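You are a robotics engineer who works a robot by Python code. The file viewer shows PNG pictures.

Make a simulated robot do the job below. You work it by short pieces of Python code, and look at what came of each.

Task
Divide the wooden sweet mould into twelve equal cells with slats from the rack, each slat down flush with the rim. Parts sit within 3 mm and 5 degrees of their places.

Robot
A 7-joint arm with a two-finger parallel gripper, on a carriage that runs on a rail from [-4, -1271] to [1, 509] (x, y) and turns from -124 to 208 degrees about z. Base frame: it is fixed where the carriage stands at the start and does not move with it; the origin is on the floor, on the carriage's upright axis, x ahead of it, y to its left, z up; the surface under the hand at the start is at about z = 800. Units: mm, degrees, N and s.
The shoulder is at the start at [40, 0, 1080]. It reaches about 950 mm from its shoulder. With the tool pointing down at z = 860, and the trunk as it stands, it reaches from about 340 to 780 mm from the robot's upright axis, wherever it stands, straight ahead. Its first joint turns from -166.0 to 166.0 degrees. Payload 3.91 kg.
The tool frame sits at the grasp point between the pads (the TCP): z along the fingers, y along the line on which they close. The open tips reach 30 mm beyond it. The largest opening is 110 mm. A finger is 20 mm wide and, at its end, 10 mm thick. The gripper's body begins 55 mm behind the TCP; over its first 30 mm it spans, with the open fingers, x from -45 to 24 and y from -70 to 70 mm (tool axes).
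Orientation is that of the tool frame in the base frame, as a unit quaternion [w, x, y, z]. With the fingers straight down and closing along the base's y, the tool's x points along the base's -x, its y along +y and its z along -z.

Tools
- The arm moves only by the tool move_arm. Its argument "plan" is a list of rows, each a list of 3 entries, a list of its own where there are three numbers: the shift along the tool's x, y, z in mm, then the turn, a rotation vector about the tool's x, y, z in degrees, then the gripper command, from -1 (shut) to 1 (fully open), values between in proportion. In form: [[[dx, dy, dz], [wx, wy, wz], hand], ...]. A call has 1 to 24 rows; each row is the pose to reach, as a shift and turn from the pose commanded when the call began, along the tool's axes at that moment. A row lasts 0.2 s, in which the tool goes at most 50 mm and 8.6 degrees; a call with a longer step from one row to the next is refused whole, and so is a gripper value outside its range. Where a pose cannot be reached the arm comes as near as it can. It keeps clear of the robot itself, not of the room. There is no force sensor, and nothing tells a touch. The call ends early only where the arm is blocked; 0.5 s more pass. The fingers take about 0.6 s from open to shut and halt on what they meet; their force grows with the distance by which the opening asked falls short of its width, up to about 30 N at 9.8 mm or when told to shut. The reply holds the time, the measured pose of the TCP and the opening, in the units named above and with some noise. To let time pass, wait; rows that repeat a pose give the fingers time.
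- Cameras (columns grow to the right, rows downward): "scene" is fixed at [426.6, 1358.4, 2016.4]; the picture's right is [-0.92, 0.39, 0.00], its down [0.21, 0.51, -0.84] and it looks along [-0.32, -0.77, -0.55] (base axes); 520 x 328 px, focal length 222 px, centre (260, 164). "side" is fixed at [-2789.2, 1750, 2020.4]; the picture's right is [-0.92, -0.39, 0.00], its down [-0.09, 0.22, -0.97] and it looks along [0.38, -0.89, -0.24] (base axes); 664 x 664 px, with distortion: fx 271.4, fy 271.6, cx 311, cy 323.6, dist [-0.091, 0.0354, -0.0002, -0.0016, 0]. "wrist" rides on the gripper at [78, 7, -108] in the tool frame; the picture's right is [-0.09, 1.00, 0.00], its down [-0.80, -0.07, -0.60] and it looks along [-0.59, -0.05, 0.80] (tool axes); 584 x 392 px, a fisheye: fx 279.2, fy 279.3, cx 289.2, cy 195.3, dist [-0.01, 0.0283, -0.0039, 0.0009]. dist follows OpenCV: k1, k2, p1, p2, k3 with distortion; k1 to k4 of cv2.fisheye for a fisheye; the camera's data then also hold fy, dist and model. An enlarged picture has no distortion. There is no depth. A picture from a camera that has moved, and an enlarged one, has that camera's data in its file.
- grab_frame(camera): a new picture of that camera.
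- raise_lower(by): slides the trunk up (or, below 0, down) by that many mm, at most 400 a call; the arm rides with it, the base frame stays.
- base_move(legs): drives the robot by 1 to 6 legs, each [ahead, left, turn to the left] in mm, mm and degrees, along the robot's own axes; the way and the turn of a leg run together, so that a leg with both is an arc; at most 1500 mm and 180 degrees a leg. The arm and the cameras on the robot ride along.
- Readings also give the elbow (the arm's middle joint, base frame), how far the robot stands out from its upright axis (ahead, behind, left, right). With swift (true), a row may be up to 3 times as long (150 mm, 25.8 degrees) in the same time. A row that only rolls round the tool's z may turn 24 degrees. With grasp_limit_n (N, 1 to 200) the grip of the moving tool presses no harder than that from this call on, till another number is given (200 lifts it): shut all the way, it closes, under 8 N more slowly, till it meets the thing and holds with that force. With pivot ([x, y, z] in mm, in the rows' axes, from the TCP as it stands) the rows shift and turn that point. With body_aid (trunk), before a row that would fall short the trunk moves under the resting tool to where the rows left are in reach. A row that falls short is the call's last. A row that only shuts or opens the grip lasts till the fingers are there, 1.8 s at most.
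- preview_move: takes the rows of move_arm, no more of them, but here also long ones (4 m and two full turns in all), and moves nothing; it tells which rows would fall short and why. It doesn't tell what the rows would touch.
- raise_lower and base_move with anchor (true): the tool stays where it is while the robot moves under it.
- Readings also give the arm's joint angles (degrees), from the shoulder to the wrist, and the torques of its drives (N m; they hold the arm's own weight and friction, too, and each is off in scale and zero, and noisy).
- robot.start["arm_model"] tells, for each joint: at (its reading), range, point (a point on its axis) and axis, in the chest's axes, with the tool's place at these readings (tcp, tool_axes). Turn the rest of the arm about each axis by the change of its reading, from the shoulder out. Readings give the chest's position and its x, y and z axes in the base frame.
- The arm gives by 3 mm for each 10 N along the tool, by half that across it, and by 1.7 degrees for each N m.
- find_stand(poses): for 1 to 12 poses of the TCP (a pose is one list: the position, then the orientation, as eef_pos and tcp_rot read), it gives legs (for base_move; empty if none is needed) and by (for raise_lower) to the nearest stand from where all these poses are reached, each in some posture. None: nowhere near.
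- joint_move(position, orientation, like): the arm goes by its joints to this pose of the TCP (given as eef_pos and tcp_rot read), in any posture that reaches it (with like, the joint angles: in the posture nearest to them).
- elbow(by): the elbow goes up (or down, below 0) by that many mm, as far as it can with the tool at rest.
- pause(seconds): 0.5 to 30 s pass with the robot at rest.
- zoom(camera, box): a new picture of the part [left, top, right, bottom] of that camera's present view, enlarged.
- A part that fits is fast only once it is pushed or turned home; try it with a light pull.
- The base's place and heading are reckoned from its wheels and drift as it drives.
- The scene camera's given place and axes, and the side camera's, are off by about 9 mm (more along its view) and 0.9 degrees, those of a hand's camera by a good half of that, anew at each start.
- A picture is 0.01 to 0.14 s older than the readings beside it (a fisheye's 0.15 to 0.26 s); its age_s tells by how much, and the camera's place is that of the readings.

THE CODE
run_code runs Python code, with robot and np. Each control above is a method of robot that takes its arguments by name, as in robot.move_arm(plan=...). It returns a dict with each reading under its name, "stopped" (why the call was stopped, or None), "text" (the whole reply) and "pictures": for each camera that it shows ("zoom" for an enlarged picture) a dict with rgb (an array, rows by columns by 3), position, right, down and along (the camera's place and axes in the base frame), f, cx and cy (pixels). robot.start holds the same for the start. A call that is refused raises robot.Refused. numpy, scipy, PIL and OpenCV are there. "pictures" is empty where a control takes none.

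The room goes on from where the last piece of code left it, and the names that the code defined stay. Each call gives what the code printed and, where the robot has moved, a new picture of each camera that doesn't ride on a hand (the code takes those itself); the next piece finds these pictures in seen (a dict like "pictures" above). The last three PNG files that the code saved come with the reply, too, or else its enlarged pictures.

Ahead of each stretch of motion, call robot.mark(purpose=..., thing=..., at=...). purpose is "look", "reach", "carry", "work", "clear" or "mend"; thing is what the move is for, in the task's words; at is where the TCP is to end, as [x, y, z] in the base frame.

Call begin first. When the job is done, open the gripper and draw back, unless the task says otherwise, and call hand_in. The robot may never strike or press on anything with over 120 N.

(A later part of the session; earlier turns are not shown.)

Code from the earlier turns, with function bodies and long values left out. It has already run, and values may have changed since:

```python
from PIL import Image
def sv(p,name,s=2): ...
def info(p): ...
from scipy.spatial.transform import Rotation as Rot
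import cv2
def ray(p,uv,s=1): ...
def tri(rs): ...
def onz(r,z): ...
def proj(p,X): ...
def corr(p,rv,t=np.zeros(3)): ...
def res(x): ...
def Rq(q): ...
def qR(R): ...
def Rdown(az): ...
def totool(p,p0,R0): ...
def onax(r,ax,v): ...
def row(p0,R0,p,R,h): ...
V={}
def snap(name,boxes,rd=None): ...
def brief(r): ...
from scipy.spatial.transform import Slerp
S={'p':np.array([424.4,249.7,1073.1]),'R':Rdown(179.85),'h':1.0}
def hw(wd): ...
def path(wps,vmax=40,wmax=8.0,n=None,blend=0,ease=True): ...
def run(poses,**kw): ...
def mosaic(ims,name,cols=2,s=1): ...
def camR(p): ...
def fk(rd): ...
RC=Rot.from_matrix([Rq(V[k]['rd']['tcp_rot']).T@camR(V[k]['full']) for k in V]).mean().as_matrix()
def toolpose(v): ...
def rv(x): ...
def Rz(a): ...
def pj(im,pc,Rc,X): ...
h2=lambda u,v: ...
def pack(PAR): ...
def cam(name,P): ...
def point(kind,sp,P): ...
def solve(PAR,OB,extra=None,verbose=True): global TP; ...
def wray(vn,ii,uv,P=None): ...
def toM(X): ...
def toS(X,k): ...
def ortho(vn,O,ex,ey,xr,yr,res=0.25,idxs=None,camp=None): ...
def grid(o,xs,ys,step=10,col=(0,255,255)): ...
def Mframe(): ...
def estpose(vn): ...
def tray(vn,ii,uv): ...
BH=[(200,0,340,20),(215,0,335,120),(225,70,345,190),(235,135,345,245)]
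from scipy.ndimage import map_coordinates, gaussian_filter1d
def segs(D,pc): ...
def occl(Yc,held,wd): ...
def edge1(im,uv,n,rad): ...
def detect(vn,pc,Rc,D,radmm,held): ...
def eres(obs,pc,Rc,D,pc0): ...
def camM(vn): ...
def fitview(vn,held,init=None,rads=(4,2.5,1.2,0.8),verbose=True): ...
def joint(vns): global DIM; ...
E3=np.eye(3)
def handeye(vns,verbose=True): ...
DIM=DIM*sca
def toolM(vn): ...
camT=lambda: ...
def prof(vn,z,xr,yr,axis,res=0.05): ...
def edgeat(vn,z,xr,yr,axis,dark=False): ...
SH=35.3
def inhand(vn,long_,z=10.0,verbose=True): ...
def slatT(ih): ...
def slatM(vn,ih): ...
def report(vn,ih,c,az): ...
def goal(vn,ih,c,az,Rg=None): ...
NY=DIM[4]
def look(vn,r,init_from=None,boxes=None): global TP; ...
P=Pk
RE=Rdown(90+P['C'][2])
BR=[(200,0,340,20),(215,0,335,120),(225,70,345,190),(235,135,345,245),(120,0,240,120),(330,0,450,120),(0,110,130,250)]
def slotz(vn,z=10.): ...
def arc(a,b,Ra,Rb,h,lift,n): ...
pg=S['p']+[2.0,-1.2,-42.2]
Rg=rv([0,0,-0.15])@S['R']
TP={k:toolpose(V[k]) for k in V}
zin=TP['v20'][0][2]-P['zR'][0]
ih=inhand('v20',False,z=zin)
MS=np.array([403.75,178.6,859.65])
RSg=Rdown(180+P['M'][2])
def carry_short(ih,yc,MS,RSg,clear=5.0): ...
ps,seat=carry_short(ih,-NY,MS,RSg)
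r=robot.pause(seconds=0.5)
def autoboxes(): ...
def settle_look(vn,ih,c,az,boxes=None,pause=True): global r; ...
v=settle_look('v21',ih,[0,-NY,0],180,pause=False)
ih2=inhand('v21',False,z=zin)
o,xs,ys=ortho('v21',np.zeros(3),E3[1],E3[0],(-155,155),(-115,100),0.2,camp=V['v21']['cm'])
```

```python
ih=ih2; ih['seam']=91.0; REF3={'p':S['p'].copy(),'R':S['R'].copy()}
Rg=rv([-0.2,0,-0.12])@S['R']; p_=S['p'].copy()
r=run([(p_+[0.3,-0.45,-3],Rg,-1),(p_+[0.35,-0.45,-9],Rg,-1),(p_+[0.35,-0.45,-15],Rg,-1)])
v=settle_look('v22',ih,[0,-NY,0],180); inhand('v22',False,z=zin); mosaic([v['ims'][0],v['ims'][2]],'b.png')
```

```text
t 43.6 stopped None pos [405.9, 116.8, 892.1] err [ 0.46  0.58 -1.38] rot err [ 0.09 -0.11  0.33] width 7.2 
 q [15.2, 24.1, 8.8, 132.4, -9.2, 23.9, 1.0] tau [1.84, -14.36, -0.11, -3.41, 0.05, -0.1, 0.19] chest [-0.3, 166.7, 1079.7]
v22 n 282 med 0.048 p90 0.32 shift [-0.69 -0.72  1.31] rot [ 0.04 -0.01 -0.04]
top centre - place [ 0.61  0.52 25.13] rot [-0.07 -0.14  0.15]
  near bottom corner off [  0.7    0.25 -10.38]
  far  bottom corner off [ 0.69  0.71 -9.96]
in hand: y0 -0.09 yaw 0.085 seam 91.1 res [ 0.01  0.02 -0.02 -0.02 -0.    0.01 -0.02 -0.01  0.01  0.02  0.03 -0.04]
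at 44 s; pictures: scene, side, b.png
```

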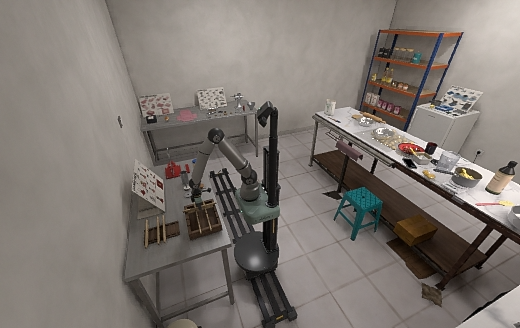

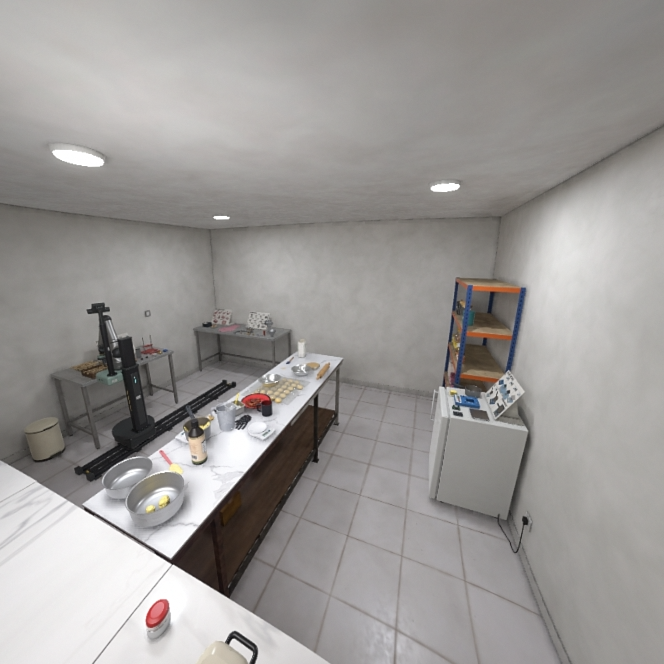

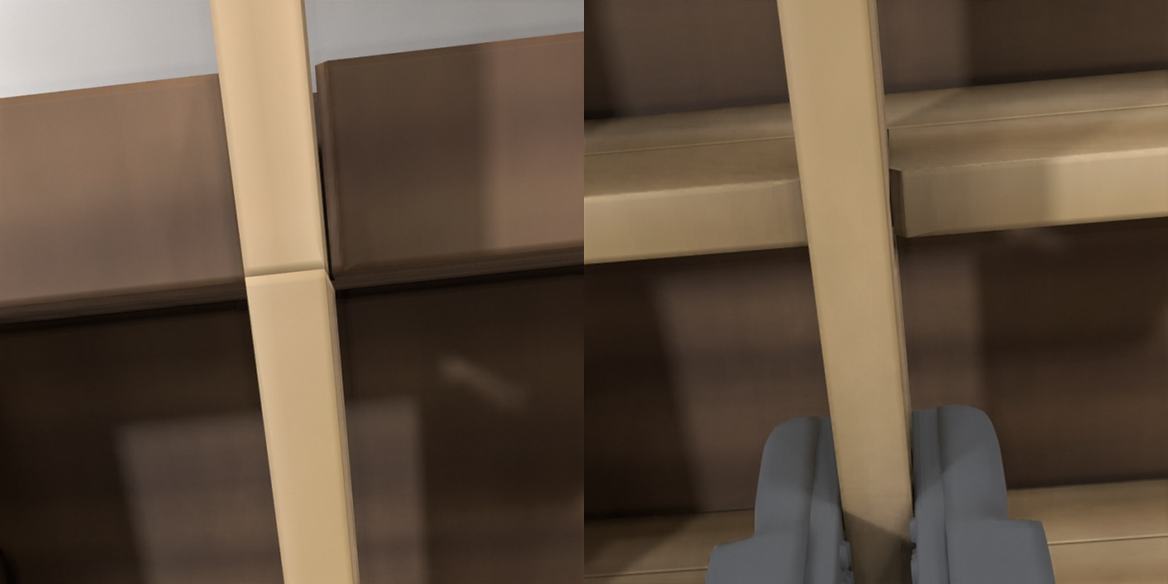

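```python
Rg=rv([0,0.05,-0.05])@S['R']; p_=S['p'].copy()
r=run([(p_+[-0.6,-0.35,-2.5],Rg,-1),(p_+[-0.6,-0.35,-7],Rg,-1)])
v=settle_look('v23',ih,[0,-NY,0],180); inhand('v23',False,z=zin); mosaic([v['ims'][0],v['ims'][2]],'b.png')
```

```text
t 44.8 stopped None pos [405.6, 116.2, 884.0] err [ 0.76  0.33 -2.48] rot err [ 0.09 -0.16  0.27] width 7.2 
 q [14.8, 25.3, 8.3, 132.4, -9.6, 22.7, 1.3] tau [2.03, -15.39, -0.02, -3.53, 0.04, 0.13, 0.2] chest [-0.1, 166.7, 1079.7]
v23 n 273 med 0.045 p90 0.25 shift [-0.3  -0.73  1.18] rot [ 0.04  0.01 -0.01]
top centre - place [ 0.59  0.54 17.54] rot [-0.07 -0.13  0.14]
  near bottom corner off [  0.68   0.27 -17.97]
  far  bottom corner off [  0.67   0.72 -17.56]
in hand: y0 -0.08 yaw 0.069 seam 91.15 res [ 0.03 -0.01 -0.   -0.01  0.    0.01 -0.02 -0.01 -0.    0.01  0.02 -0.01]
at 45 s; pictures: scene, side, b.png
```

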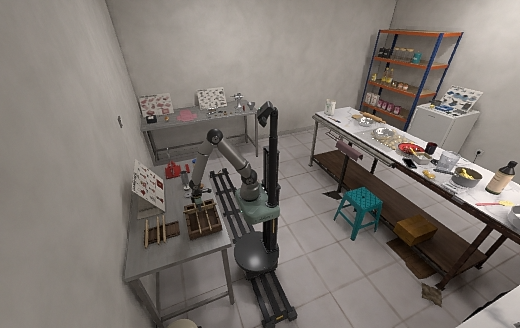

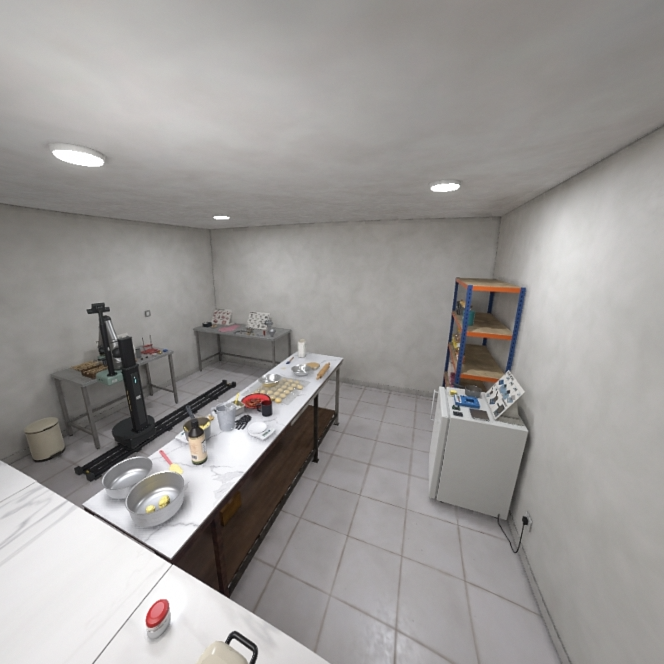

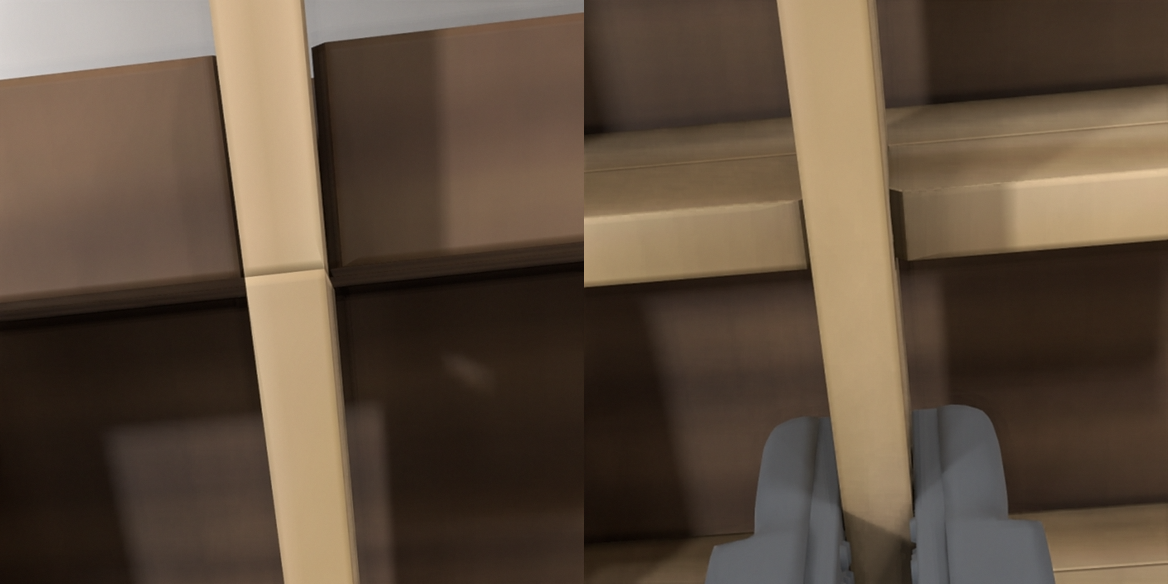

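```python
Rg=rv([0,0.05,-0.05])@S['R']; p_=S['p'].copy()
r=run([(p_+[-0.4,-0.4,-3.5],Rg,-1),(p_+[-0.4,-0.4,-9],Rg,-1),(p_+[-0.4,-0.4,-14],Rg,-1),(p_+[-0.4,-0.4,-17.3],Rg,-1)])
v=settle_look('v24',ih,[0,-NY,0],180); inhand('v24',False,z=zin); mosaic([v['ims'][0],v['ims'][2]],'b.png')
```

```text
t 46.3 stopped None pos [405.4, 115.6, 868.7] err [ 0.96  0.13 -0.48] rot err [ 0.09 -0.21  0.32] width 7.2 
 q [14.2, 27.8, 7.4, 132.5, -10.2, 20.1, 1.8] tau [2.47, -15.39, -1.27, -3.06, -0.22, -0.03, 0.13] chest [-0.1, 166.9, 1079.7]
v24 n 236 med 0.04 p90 0.4 shift [-1.64 -0.59  0.04] rot [ 0.2   0.06 -0.11]
top centre - place [ 0.1  -0.67  0.73] rot [ 0.08 -0.06  0.02]
  near bottom corner off [  0.13  -0.66 -34.66]
  far  bottom corner off [  0.13  -0.59 -34.47]
in hand: y0 -0.06 yaw 0.147 seam 91.1 res [-0.    0.02 -0.01 -0.02  0.01  0.03  0.01 -0.02  0.01 -0.02  0.   -0.  ]
at 47 s; pictures: scene, side, b.png
```

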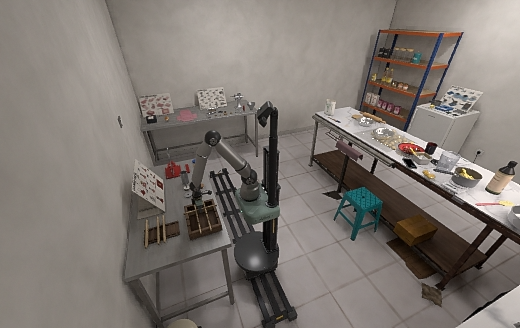

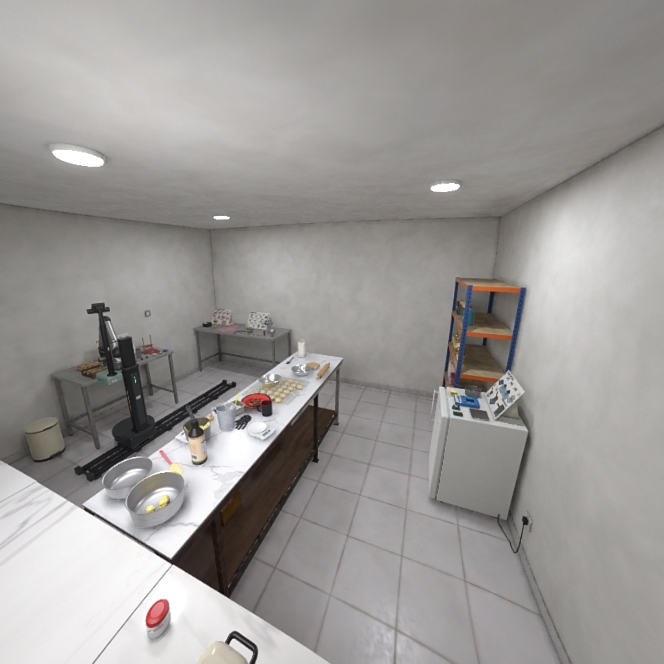

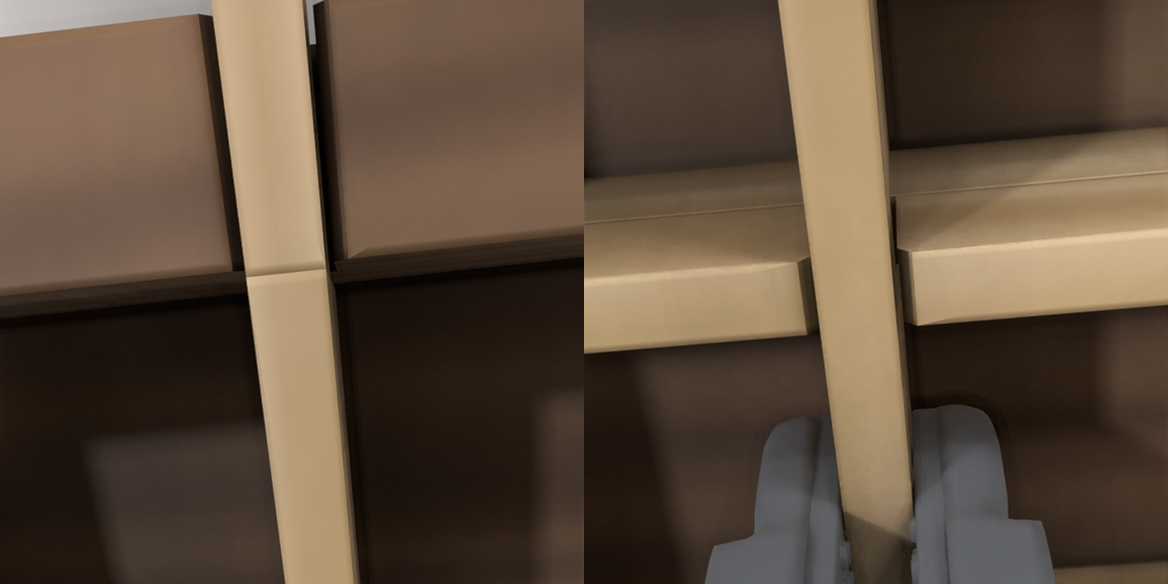

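```python
SEAT1={'p':S['p'].copy(),'R':S['R'].copy(),'ih':dict(ih)}
def release_to(hov,thing_done,thing_next,Rn):
    p_=S['p'].copy(); R_=S['R'].copy()
    robot.mark(purpose='clear',thing=thing_done,at=[float(x) for x in p_+[0,0,42]])
    run([(p_,R_,hw(20)),(p_+[0,0,14],R_,hw(20)),(p_+[0,0,42],R_,hw(20))])
    robot.mark(purpose='reach',thing=thing_next,at=[float(x) for x in hov-[0,0,42]])
    a=S['p'].copy(); b=hov+[0,0,8]; sl=Slerp([0,1],Rot.from_matrix([R_,Rn])); n=11; ps=[]
    for i,x_ in enumerate(np.linspace(0,1,n+1)[1:]):
        f=0.55*x_+0.45*(1-np.cos(np.pi*x_))/2
        ps.append((a+(b-a)*f+[0,0,16*np.sin(np.pi*x_)**0.5 if i<n-1 else 0],sl(min(x_,1)).as_matrix(),hw(20)))
    ps.append((hov,Rn,hw(20)))
    return run(ps)
r=release_to(np.array([697.8,176.0,895.0]),'first short slat','second short slat',RE); r=robot.pause(seconds=0.5)
v=snap('v25',BR,r); TP={k:toolpose(V[k]) for k in V}; sv(v['full'],'a.png',2)
def rackslat(vn,x0):
    O=np.array([0,0,P['zR'][0]]); out=[]
    for y in(135,160,215,250,285):
        o,xs,ys=ortho(vn,O,E3[0],E3[1],(x0-7.5,x0-0.5),(y-3,y+3),0.05); lg=np.log(o.astype(float).mean(0)+25)
        g=np.sqrt((gaussian_filter1d(lg,3,axis=0,order=1)**2).sum(1)); out.append((y,xs[8+np.argmax(g[8:-8])]+4))
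    out=np.array(out); c=np.polyfit(out[:,0]-176.3,out[:,1],1)
    o,xs,ys=ortho(vn,O,E3[0],E3[1],(c[1]-2,c[1]+2),(260,272),0.05); g=gaussian_filter1d(np.log(o.astype(float).mean(1)+25).sum(1),3,order=2)
    yc=ys[8+np.argmax(g[8:-8])]-89.45
    print('slat',round(c[1],2),round(yc,2),'yaw',round(-np.degrees(c[0]),2),out[:,1],'\ntool',TP[vn][0],np.degrees(Rot.from_matrix(TP[vn][1]@Rdown(90).T).as_rotvec()))
    return np.array([c[1],yc,P['zR'][0]])
cs=rackslat('v25',696.6)
z=robot.zoom(camera='scene',box=[178,196,228,242])['pictures']['zoom']; sv(z,'c.png',2.5)
```

```text
t 48.1 stopped None pos [404.6, 112.2, 909.2] err [ 0.16 -3.27 -1.98] rot err [-0.03 -0.21  0.2 ] width 20.2 
 q [16.6, 21.6, 9.7, 132.3, -8.1, 26.4, -0.6] tau [1.73, -13.75, 0.02, -3.82, 0.04, 0.16, 0.21] chest [0.0, 166.7, 1079.6]
t 51.0 stopped None pos [697.6, 175.6, 893.0] err [-0.2 -0.4 -2. ] rot err [ 0.08  0.08 -0.  ] width 20.2 
 q [-6.7, 56.0, -10.4, 67.5, 10.3, 57.4, 85.1] tau [1.81, -26.49, -1.5, -6.39, 0.11, -0.02, 0.13] chest [-0.2, 166.4, 1078.8]
slat 696.08 176.45 yaw -0.2 [695.95 696.   696.2  696.35 696.45] 
tool [696.88 174.92 893.97] [ 0.03  0.04 -0.02]
at 51 s; pictures: scene, side, a.png, c.png
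```

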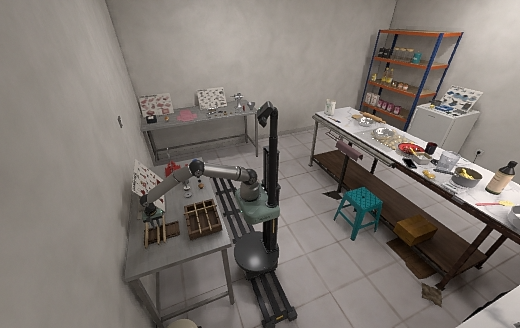

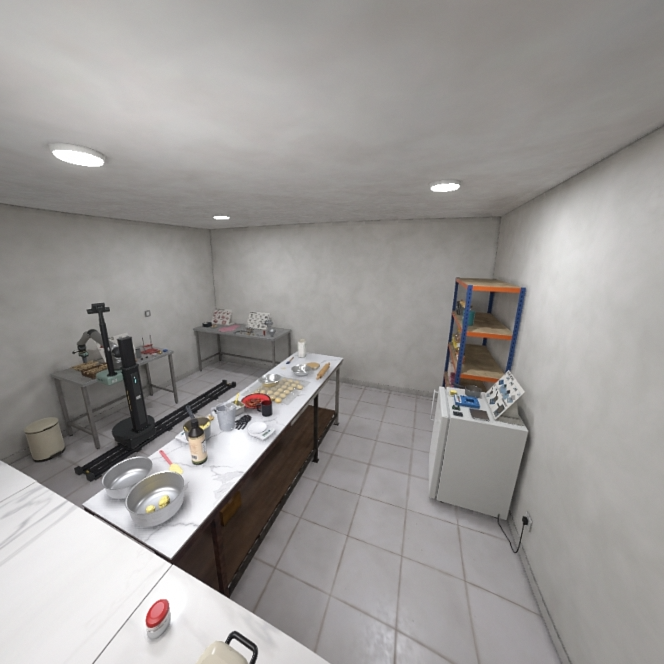

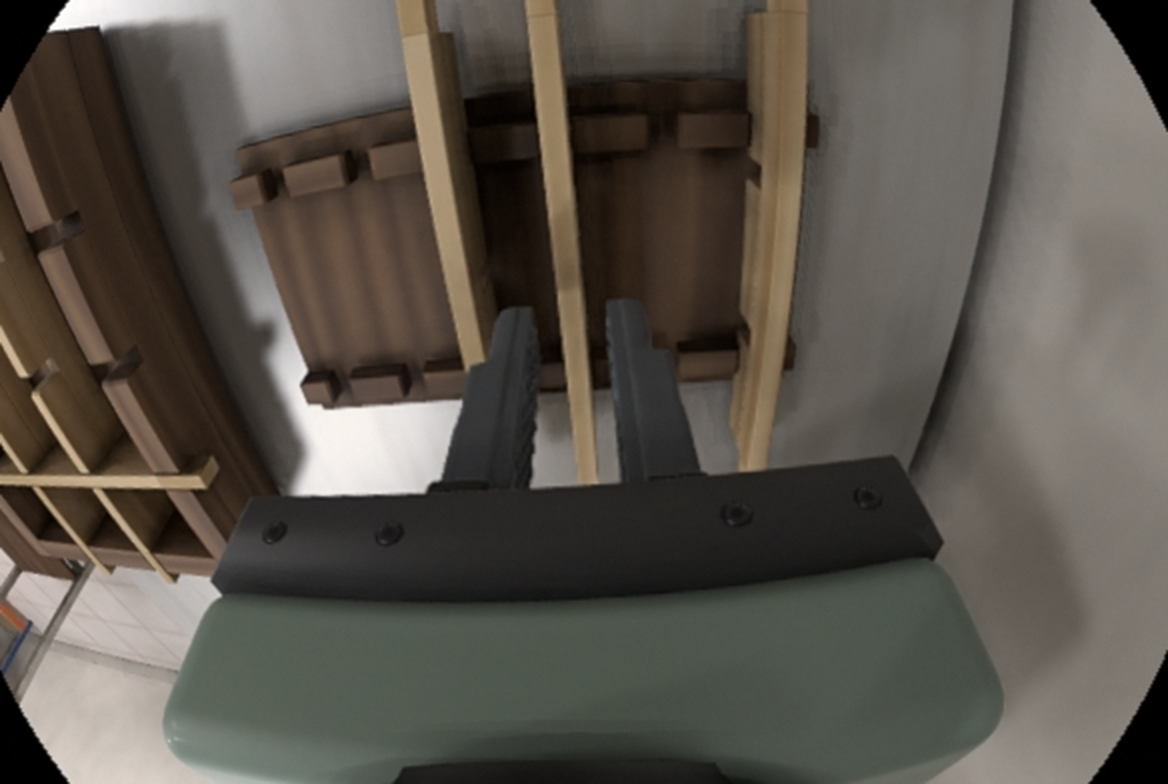

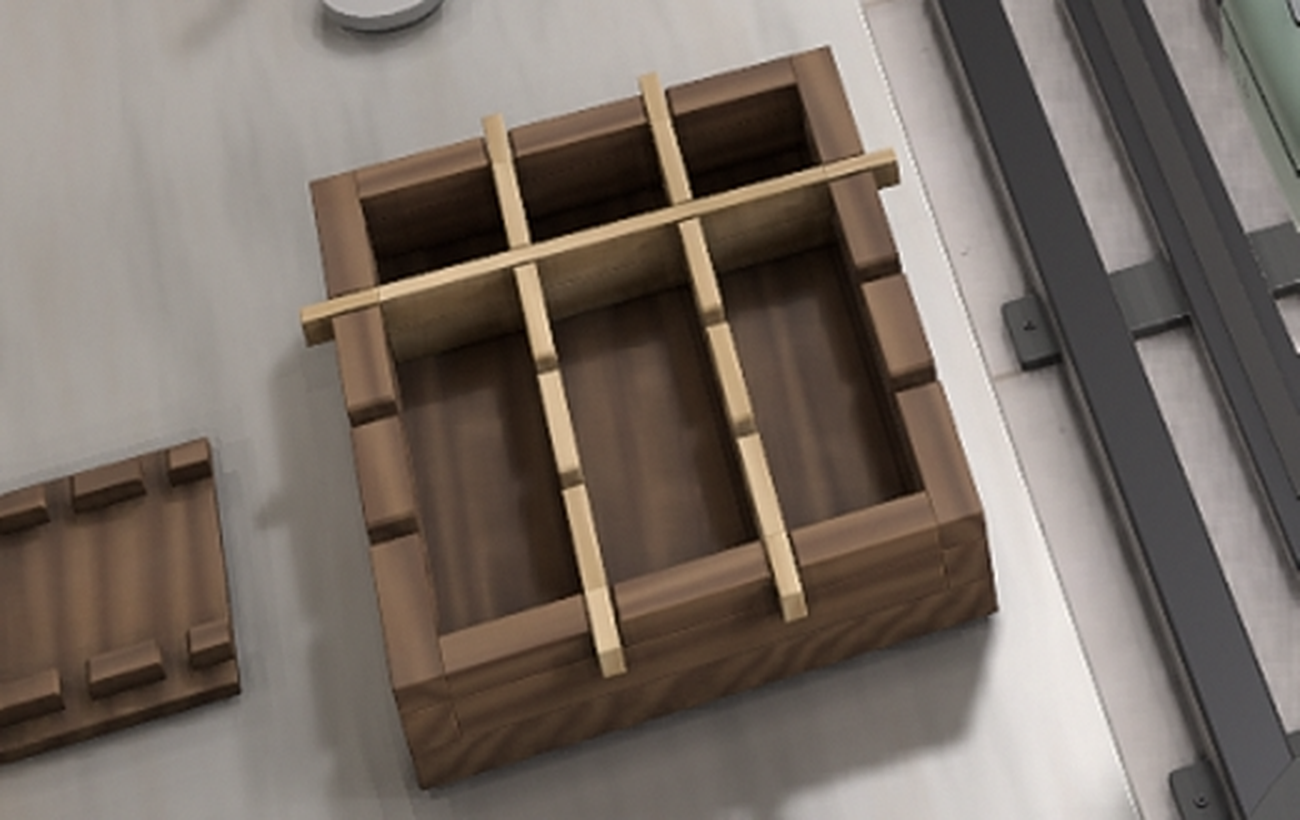

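```python
def grip(vn_prev,cs,vn):
    global r,TP
    pg=S['p']+(cs+[0,0.5,10]-TP[vn_prev][0]); Rg=S['R']
    run([(pg+[0,0,26],Rg,hw(20)),(pg+[0,0,8],Rg,hw(20)),(pg,Rg,hw(20)),(pg,Rg,-1)])
    r=robot.pause(seconds=0.5); v=snap(vn,BH,r); TP={k:toolpose(V[k]) for k in V}
    er=np.degrees(Rot.from_matrix(TP[vn][1]@Rdown(90).T).as_rotvec()); zin=TP[vn][0][2]-P['zR'][0]; print(TP[vn][0],er,'zin',zin)
    ih=inhand(vn,False,z=zin); ih['half']=89.45; ih['pitch']=-er[0]; sv(v['full'],'a.png',2)
    return ih
ih=grip('v25',cs,'v26'); zin=ih['z']
t1,Q1=slatT(SEAT1['ih']); MS2=SEAT1['p']+SEAT1['R']@t1-Rz(P['M'][2])@[0,-NY,0]+[0.1,0.4,0]; RSg2=SEAT1['R']@Q1; print(MS2,MS)
if 6.5<r['width']<8.5 and 86<ih['seam']<93 and abs(ih['k'])<0.01:
    ps,seat=carry_short(ih,0,MS2,RSg2,clear=5.5)
    robot.mark(purpose='carry',thing='second short slat',at=[float(x) for x in seat])
    r=run(ps); v=settle_look('v27',ih,[0,0,0],180)
    ih2=inhand('v27',False,z=zin); ih2['half']=89.45; ih2['pitch']=ih['pitch']; report('v27',ih2,[0,0,0],180)
    sv(v['full'],'b.png',2); mosaic([v['ims'][0],v['ims'][2]],'c.png')
```

```text
t 52.9 stopped None pos [696.7, 177.7, 851.6] err [-0.29 -0.33 -1.93] rot err [0.08 0.08 0.08] width 7.2 
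 q [-6.8, 59.5, -10.1, 67.7, 10.8, 53.6, 84.9] tau [2.2, -26.5, -1.75, -6.3, 0.08, 0.09, 0.16] chest [-0.1, 166.4, 1078.8]
[696.42 177.8  851.77] [ 0.06  0.03 -0.03] zin 9.266288670490212
in hand: y0 -0.04 yaw 0.171 seam 88.25 res [ 0.    0.03 -0.   -0.04 -0.01  0.02 -0.   -0.02  0.01 -0.01  0.01  0.01]
[403.13 177.8  860.65] [403.75 178.6  859.65]
t 57.1 stopped None pos [401.3, 178.9, 908.7] err [-0.66  1.03 -2.02] rot err [-0.03 -0.16  0.13] width 7.2 
 q [5.3, 20.8, 8.5, 133.4, -7.3, 26.1, 9.0] tau [2.38, -14.2, -0.16, -3.9, 0.13, 0.15, 0.13] chest [-0.1, 166.4, 1078.8]
v27 n 256 med 0.035 p90 0.15 shift [-0.92 -1.05  0.98] rot [0.13 0.04 0.  ]
top centre - place [-1.42  0.22 41.48] rot [-0.06 -0.06 -0.02]
  near bottom corner off [-1.38  0.22  6.1 ]
  far  bottom corner off [-1.38  0.15  6.27]
in hand: y0 -0.02 yaw 0.113 seam 88.45 res [ 0.    0.02 -0.01  0.01 -0.02 -0.   -0.03 -0.01  0.01  0.03  0.04 -0.02]
top centre - place [-1.62  0.24 41.48] rot [-0.06 -0.06  0.04]
  near bottom corner off [-1.58  0.14  6.09]
  far  bottom corner off [-1.58  0.26  6.27]
at 58 s; pictures: scene, side, a.png, b.png, c.png
```

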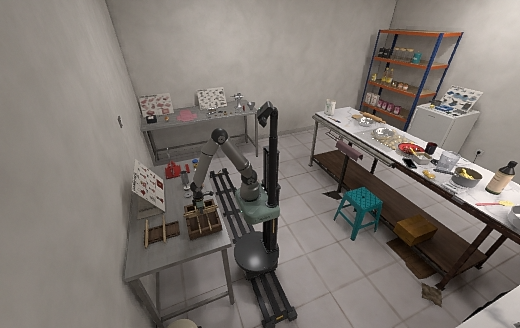

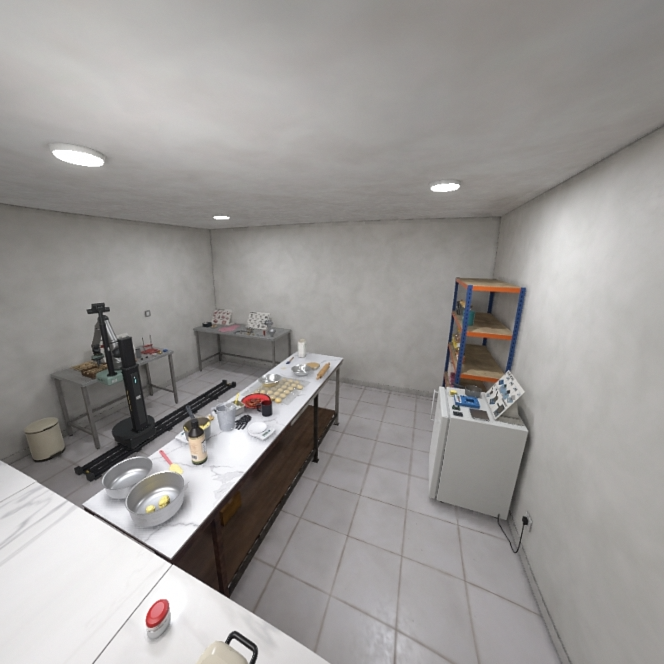

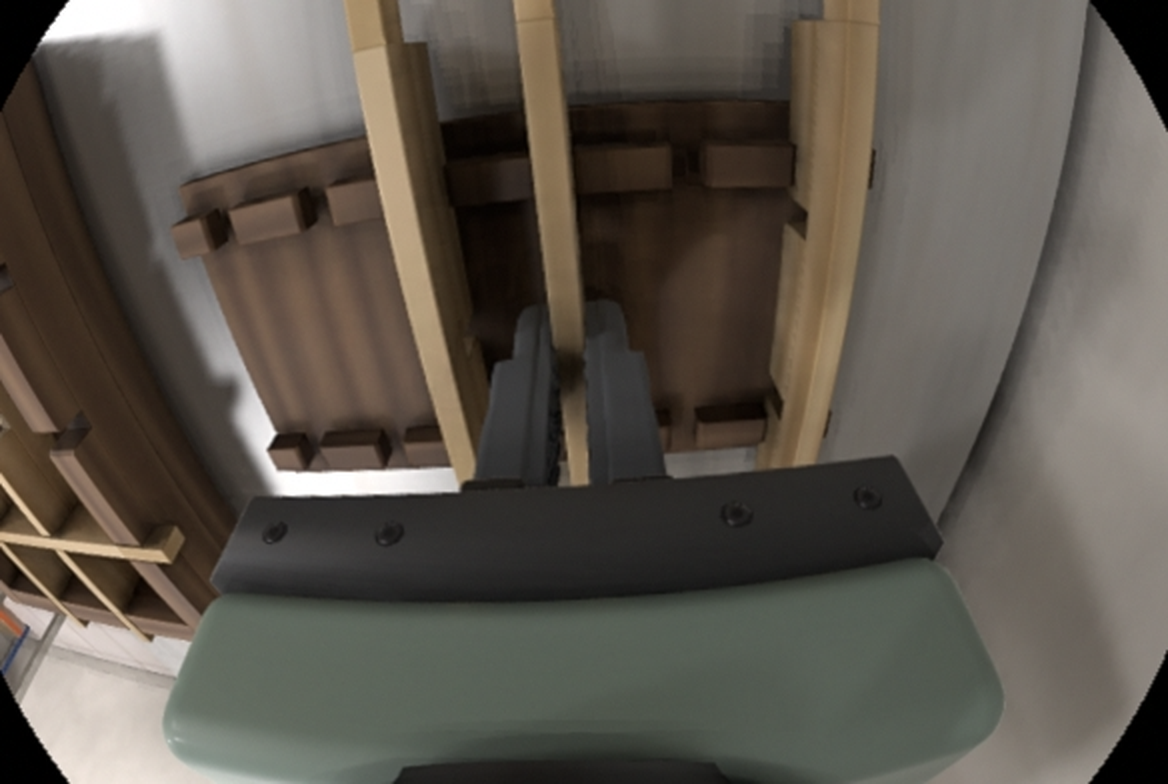

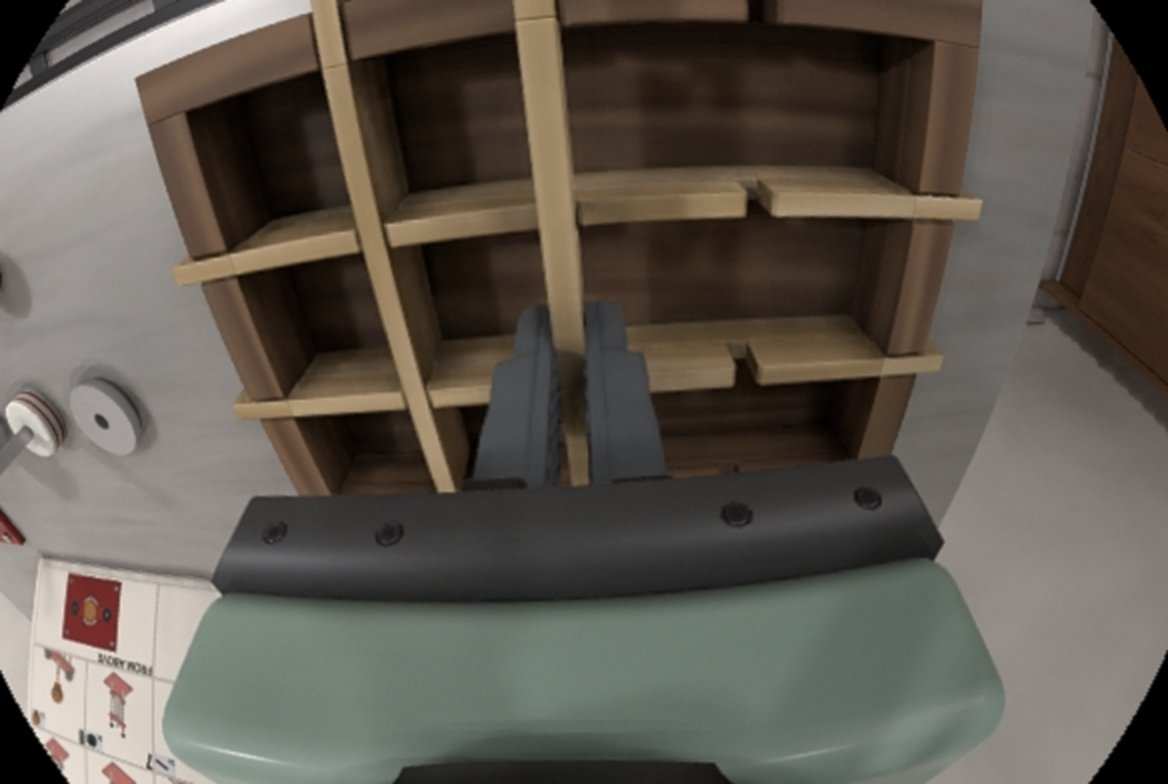

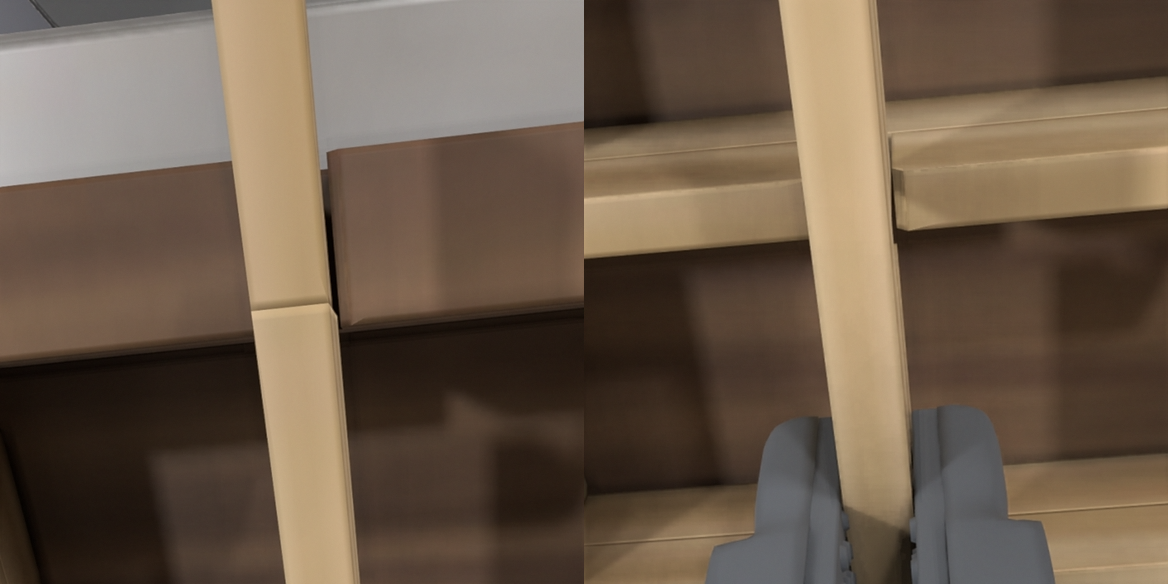

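```python
ih=ih2; ih['seam']=88.35; HOV2={'p':S['p'].copy()}
Rg=S['R'].copy(); p_=S['p'].copy()
r=run([(p_+[0.9,-0.3,-4.5],Rg,-1),(p_+[1.0,-0.3,-11],Rg,-1),(p_+[1.0,-0.3,-17.5],Rg,-1)])
v=settle_look('v28',ih,[0,0,0],180); inhand('v28',False,z=zin); mosaic([v['ims'][0],v['ims'][2]],'b.png')
```

```text
t 58.6 stopped None pos [402.8, 177.3, 891.1] err [-0.16 -0.27 -2.12] rot err [-0.03 -0.16  0.13] width 7.2 
 q [4.4, 23.6, 7.6, 133.3, -8.1, 23.4, 9.8] tau [1.84, -13.91, -0.29, -3.34, 0.01, -0.02, 0.21] chest [-0.2, 166.4, 1078.8]
v28 n 277 med 0.042 p90 0.46 shift [-1.12 -0.89  1.16] rot [ 0.12  0.   -0.02]
top centre - place [ 0.13  0.53 23.6 ] rot [-0.06 -0.08  0.02]
  near bottom corner off [  0.18   0.45 -11.82]
  far  bottom corner off [  0.18   0.53 -11.58]
in hand: y0 -0.02 yaw 0.087 seam 88.45 res [ 0.02 -0.02 -0.01  0.   -0.03  0.03 -0.    0.01  0.03 -0.01  0.   -0.02]
at 59 s; pictures: scene, side, b.png
```

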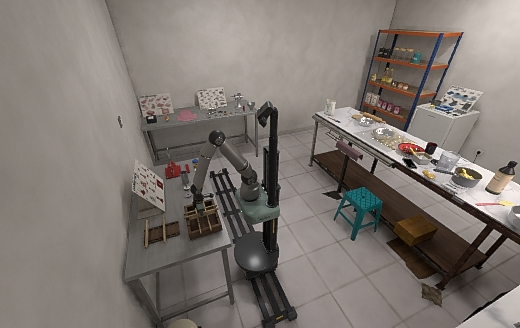

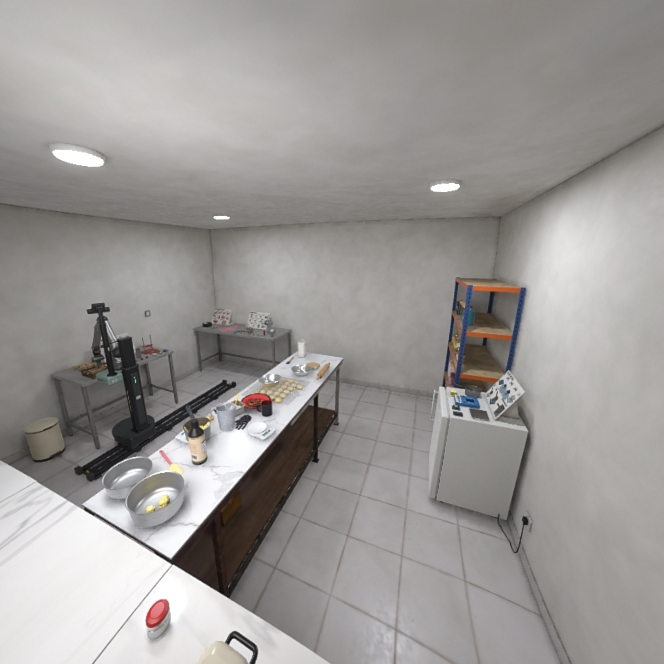

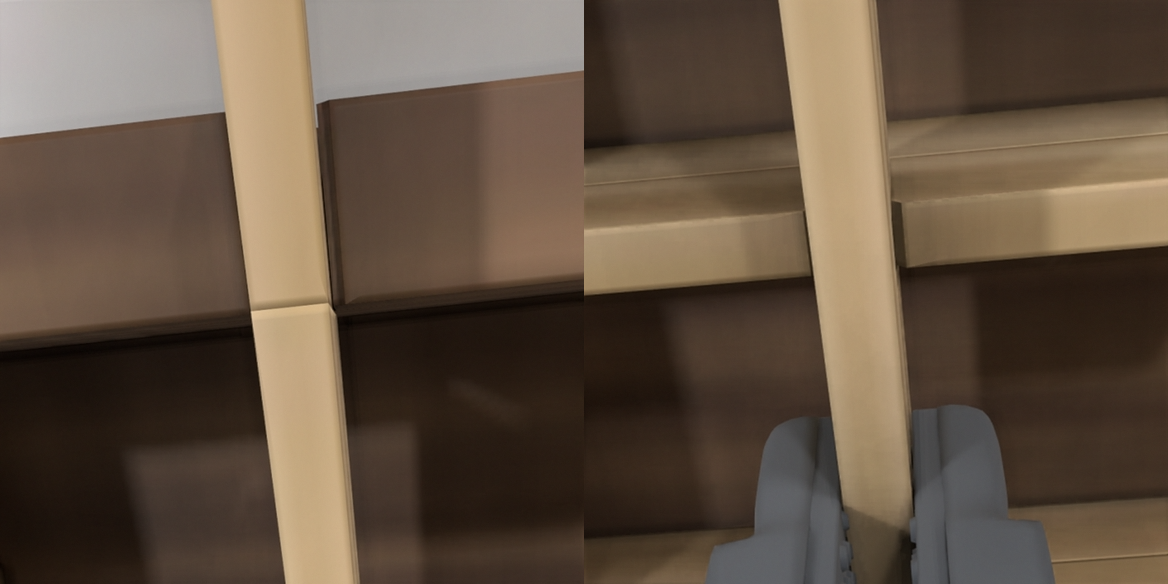

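```python
Rg=S['R'].copy(); p_=S['p'].copy()
r=run([(p_+[-0.15,-0.25,-3.5],Rg,-1),(p_+[-0.25,-0.3,-10],Rg,-1),(p_+[-0.3,-0.3,-17.5],Rg,-1),(p_+[-0.3,-0.3,-23.4],Rg,-1)])
v=settle_look('v29',ih,[0,0,0],180); inhand('v29',False,z=zin); mosaic([v['ims'][0],v['ims'][2]],'b.png')
a=S['p']; RR=S['R']
print(robot.preview_move(plan=[row(a,RR,a+[0,0,42],RR,-.6),row(a,RR,[770.5,176,905],RE,-.6),row(a,RR,[770.5,176,852],RE,-.6)])['text'])
```

```text
t 60.1 stopped None pos [401.4, 176.7, 868.7] err [-1.26 -0.57 -1.12] rot err [ 0.09 -0.16  0.02] width 7.2 
 q [3.7, 27.2, 6.5, 133.6, -9.0, 19.7, 10.4] tau [2.93, -15.47, -1.09, -2.12, -0.17, 0.18, 0.16] chest [0.1, 166.6, 1078.8]
v29 n 253 med 0.032 p90 0.33 shift [-0.41  0.02  0.17] rot [ 0.08  0.02 -0.01]
top centre - place [-0.58 -0.49  0.52] rot [ 0.02 -0.04 -0.01]
  near bottom corner off [ -0.55  -0.46 -34.85]
  far  bottom corner off [ -0.55  -0.5  -34.72]
in hand: y0 -0.01 yaw 0.111 seam 88.4 res [ 0.02 -0.02 -0.   -0.03 -0.01  0.01  0.03 -0.    0.02 -0.01  0.   -0.01]
every row is in reach
at 61 s; pictures: scene, side, b.png
```

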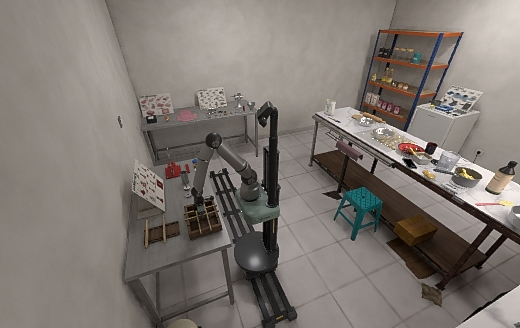

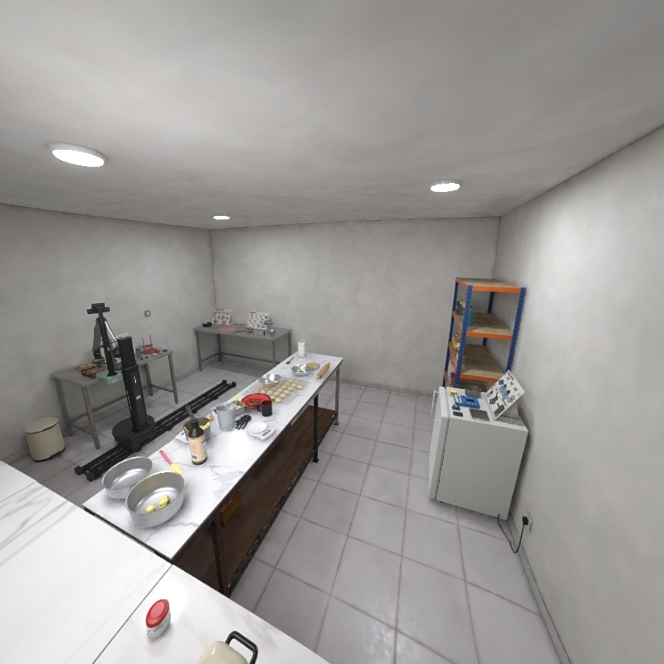

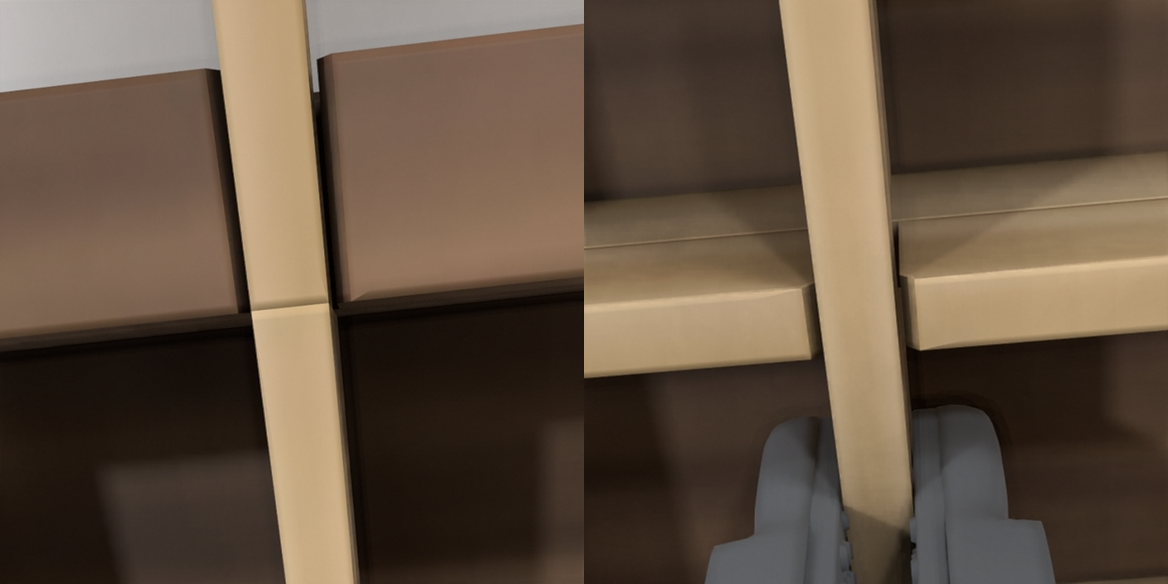

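```python
def fray(vn,uv):
    pc,Rc=cam(vn,P); f=V[vn]['full']; K=np.array([[f['f'],0,f['cx']],[0,f['fy'],f['cy']],[0,0,1]])
    n=cv2.fisheye.undistortPoints(np.array([[uv]],float),K,np.array(f['dist'],float))[0,0]; d=Rc@np.r_[n,1]; return pc,d/np.linalg.norm(d)
wx=[onz(fray('v12',u),800)[0] for u in[(472,20),(459,125),(437,222)]]; print('table back edge x',wx)
SEAT2={'p':S['p'].copy(),'R':S['R'].copy(),'ih':dict(ih)}
if min(wx)>865:
    r=release_to(np.array([769.3,176.2,895.0]),'second short slat','third short slat',RE); r=robot.pause(seconds=0.5)
    v=snap('v30',BR,r); TP={k:toolpose(V[k]) for k in V}; sv(v['full'],'a.png',2)
    cs=rackslat('v30',768.6)
    z=robot.zoom(camera='scene',box=[128,180,228,256])['pictures']['zoom']; sv(z,'c.png',2.5)
```

```text
table back edge x [np.float64(887.9369059720415), np.float64(887.9090727665907), np.float64(890.5207438011485)]
t 61.9 stopped None pos [401.6, 176.1, 911.1] err [-1.06 -1.17 -0.72] rot err [ 0.09 -0.16  0.02] width 20.2 
 q [5.6, 20.7, 8.6, 133.3, -7.0, 26.4, 8.5] tau [2.38, -14.04, 0.03, -3.68, 0.19, 0.12, 0.15] chest [0.0, 166.5, 1078.8]
t 64.8 stopped None pos [769.1, 175.2, 894.2] err [-0.2 -1.  -0.8] rot err [ 0.16 -0.    0.24] width 20.2 
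 q [-4.1, 72.3, -10.8, 33.8, 10.8, 74.6, 87.3] tau [1.59, -28.82, -1.21, -6.76, 0.1, 0.02, 0.1] chest [-0.1, 166.4, 1078.8]
slat 768.32 176.0 yaw -0.13 [768.25 768.25 768.4  768.5  768.55] 
tool [769.38 175.51 894.23] [ 0.1  -0.01  0.34]
at 65 s; pictures: scene, side, a.png, c.png
```

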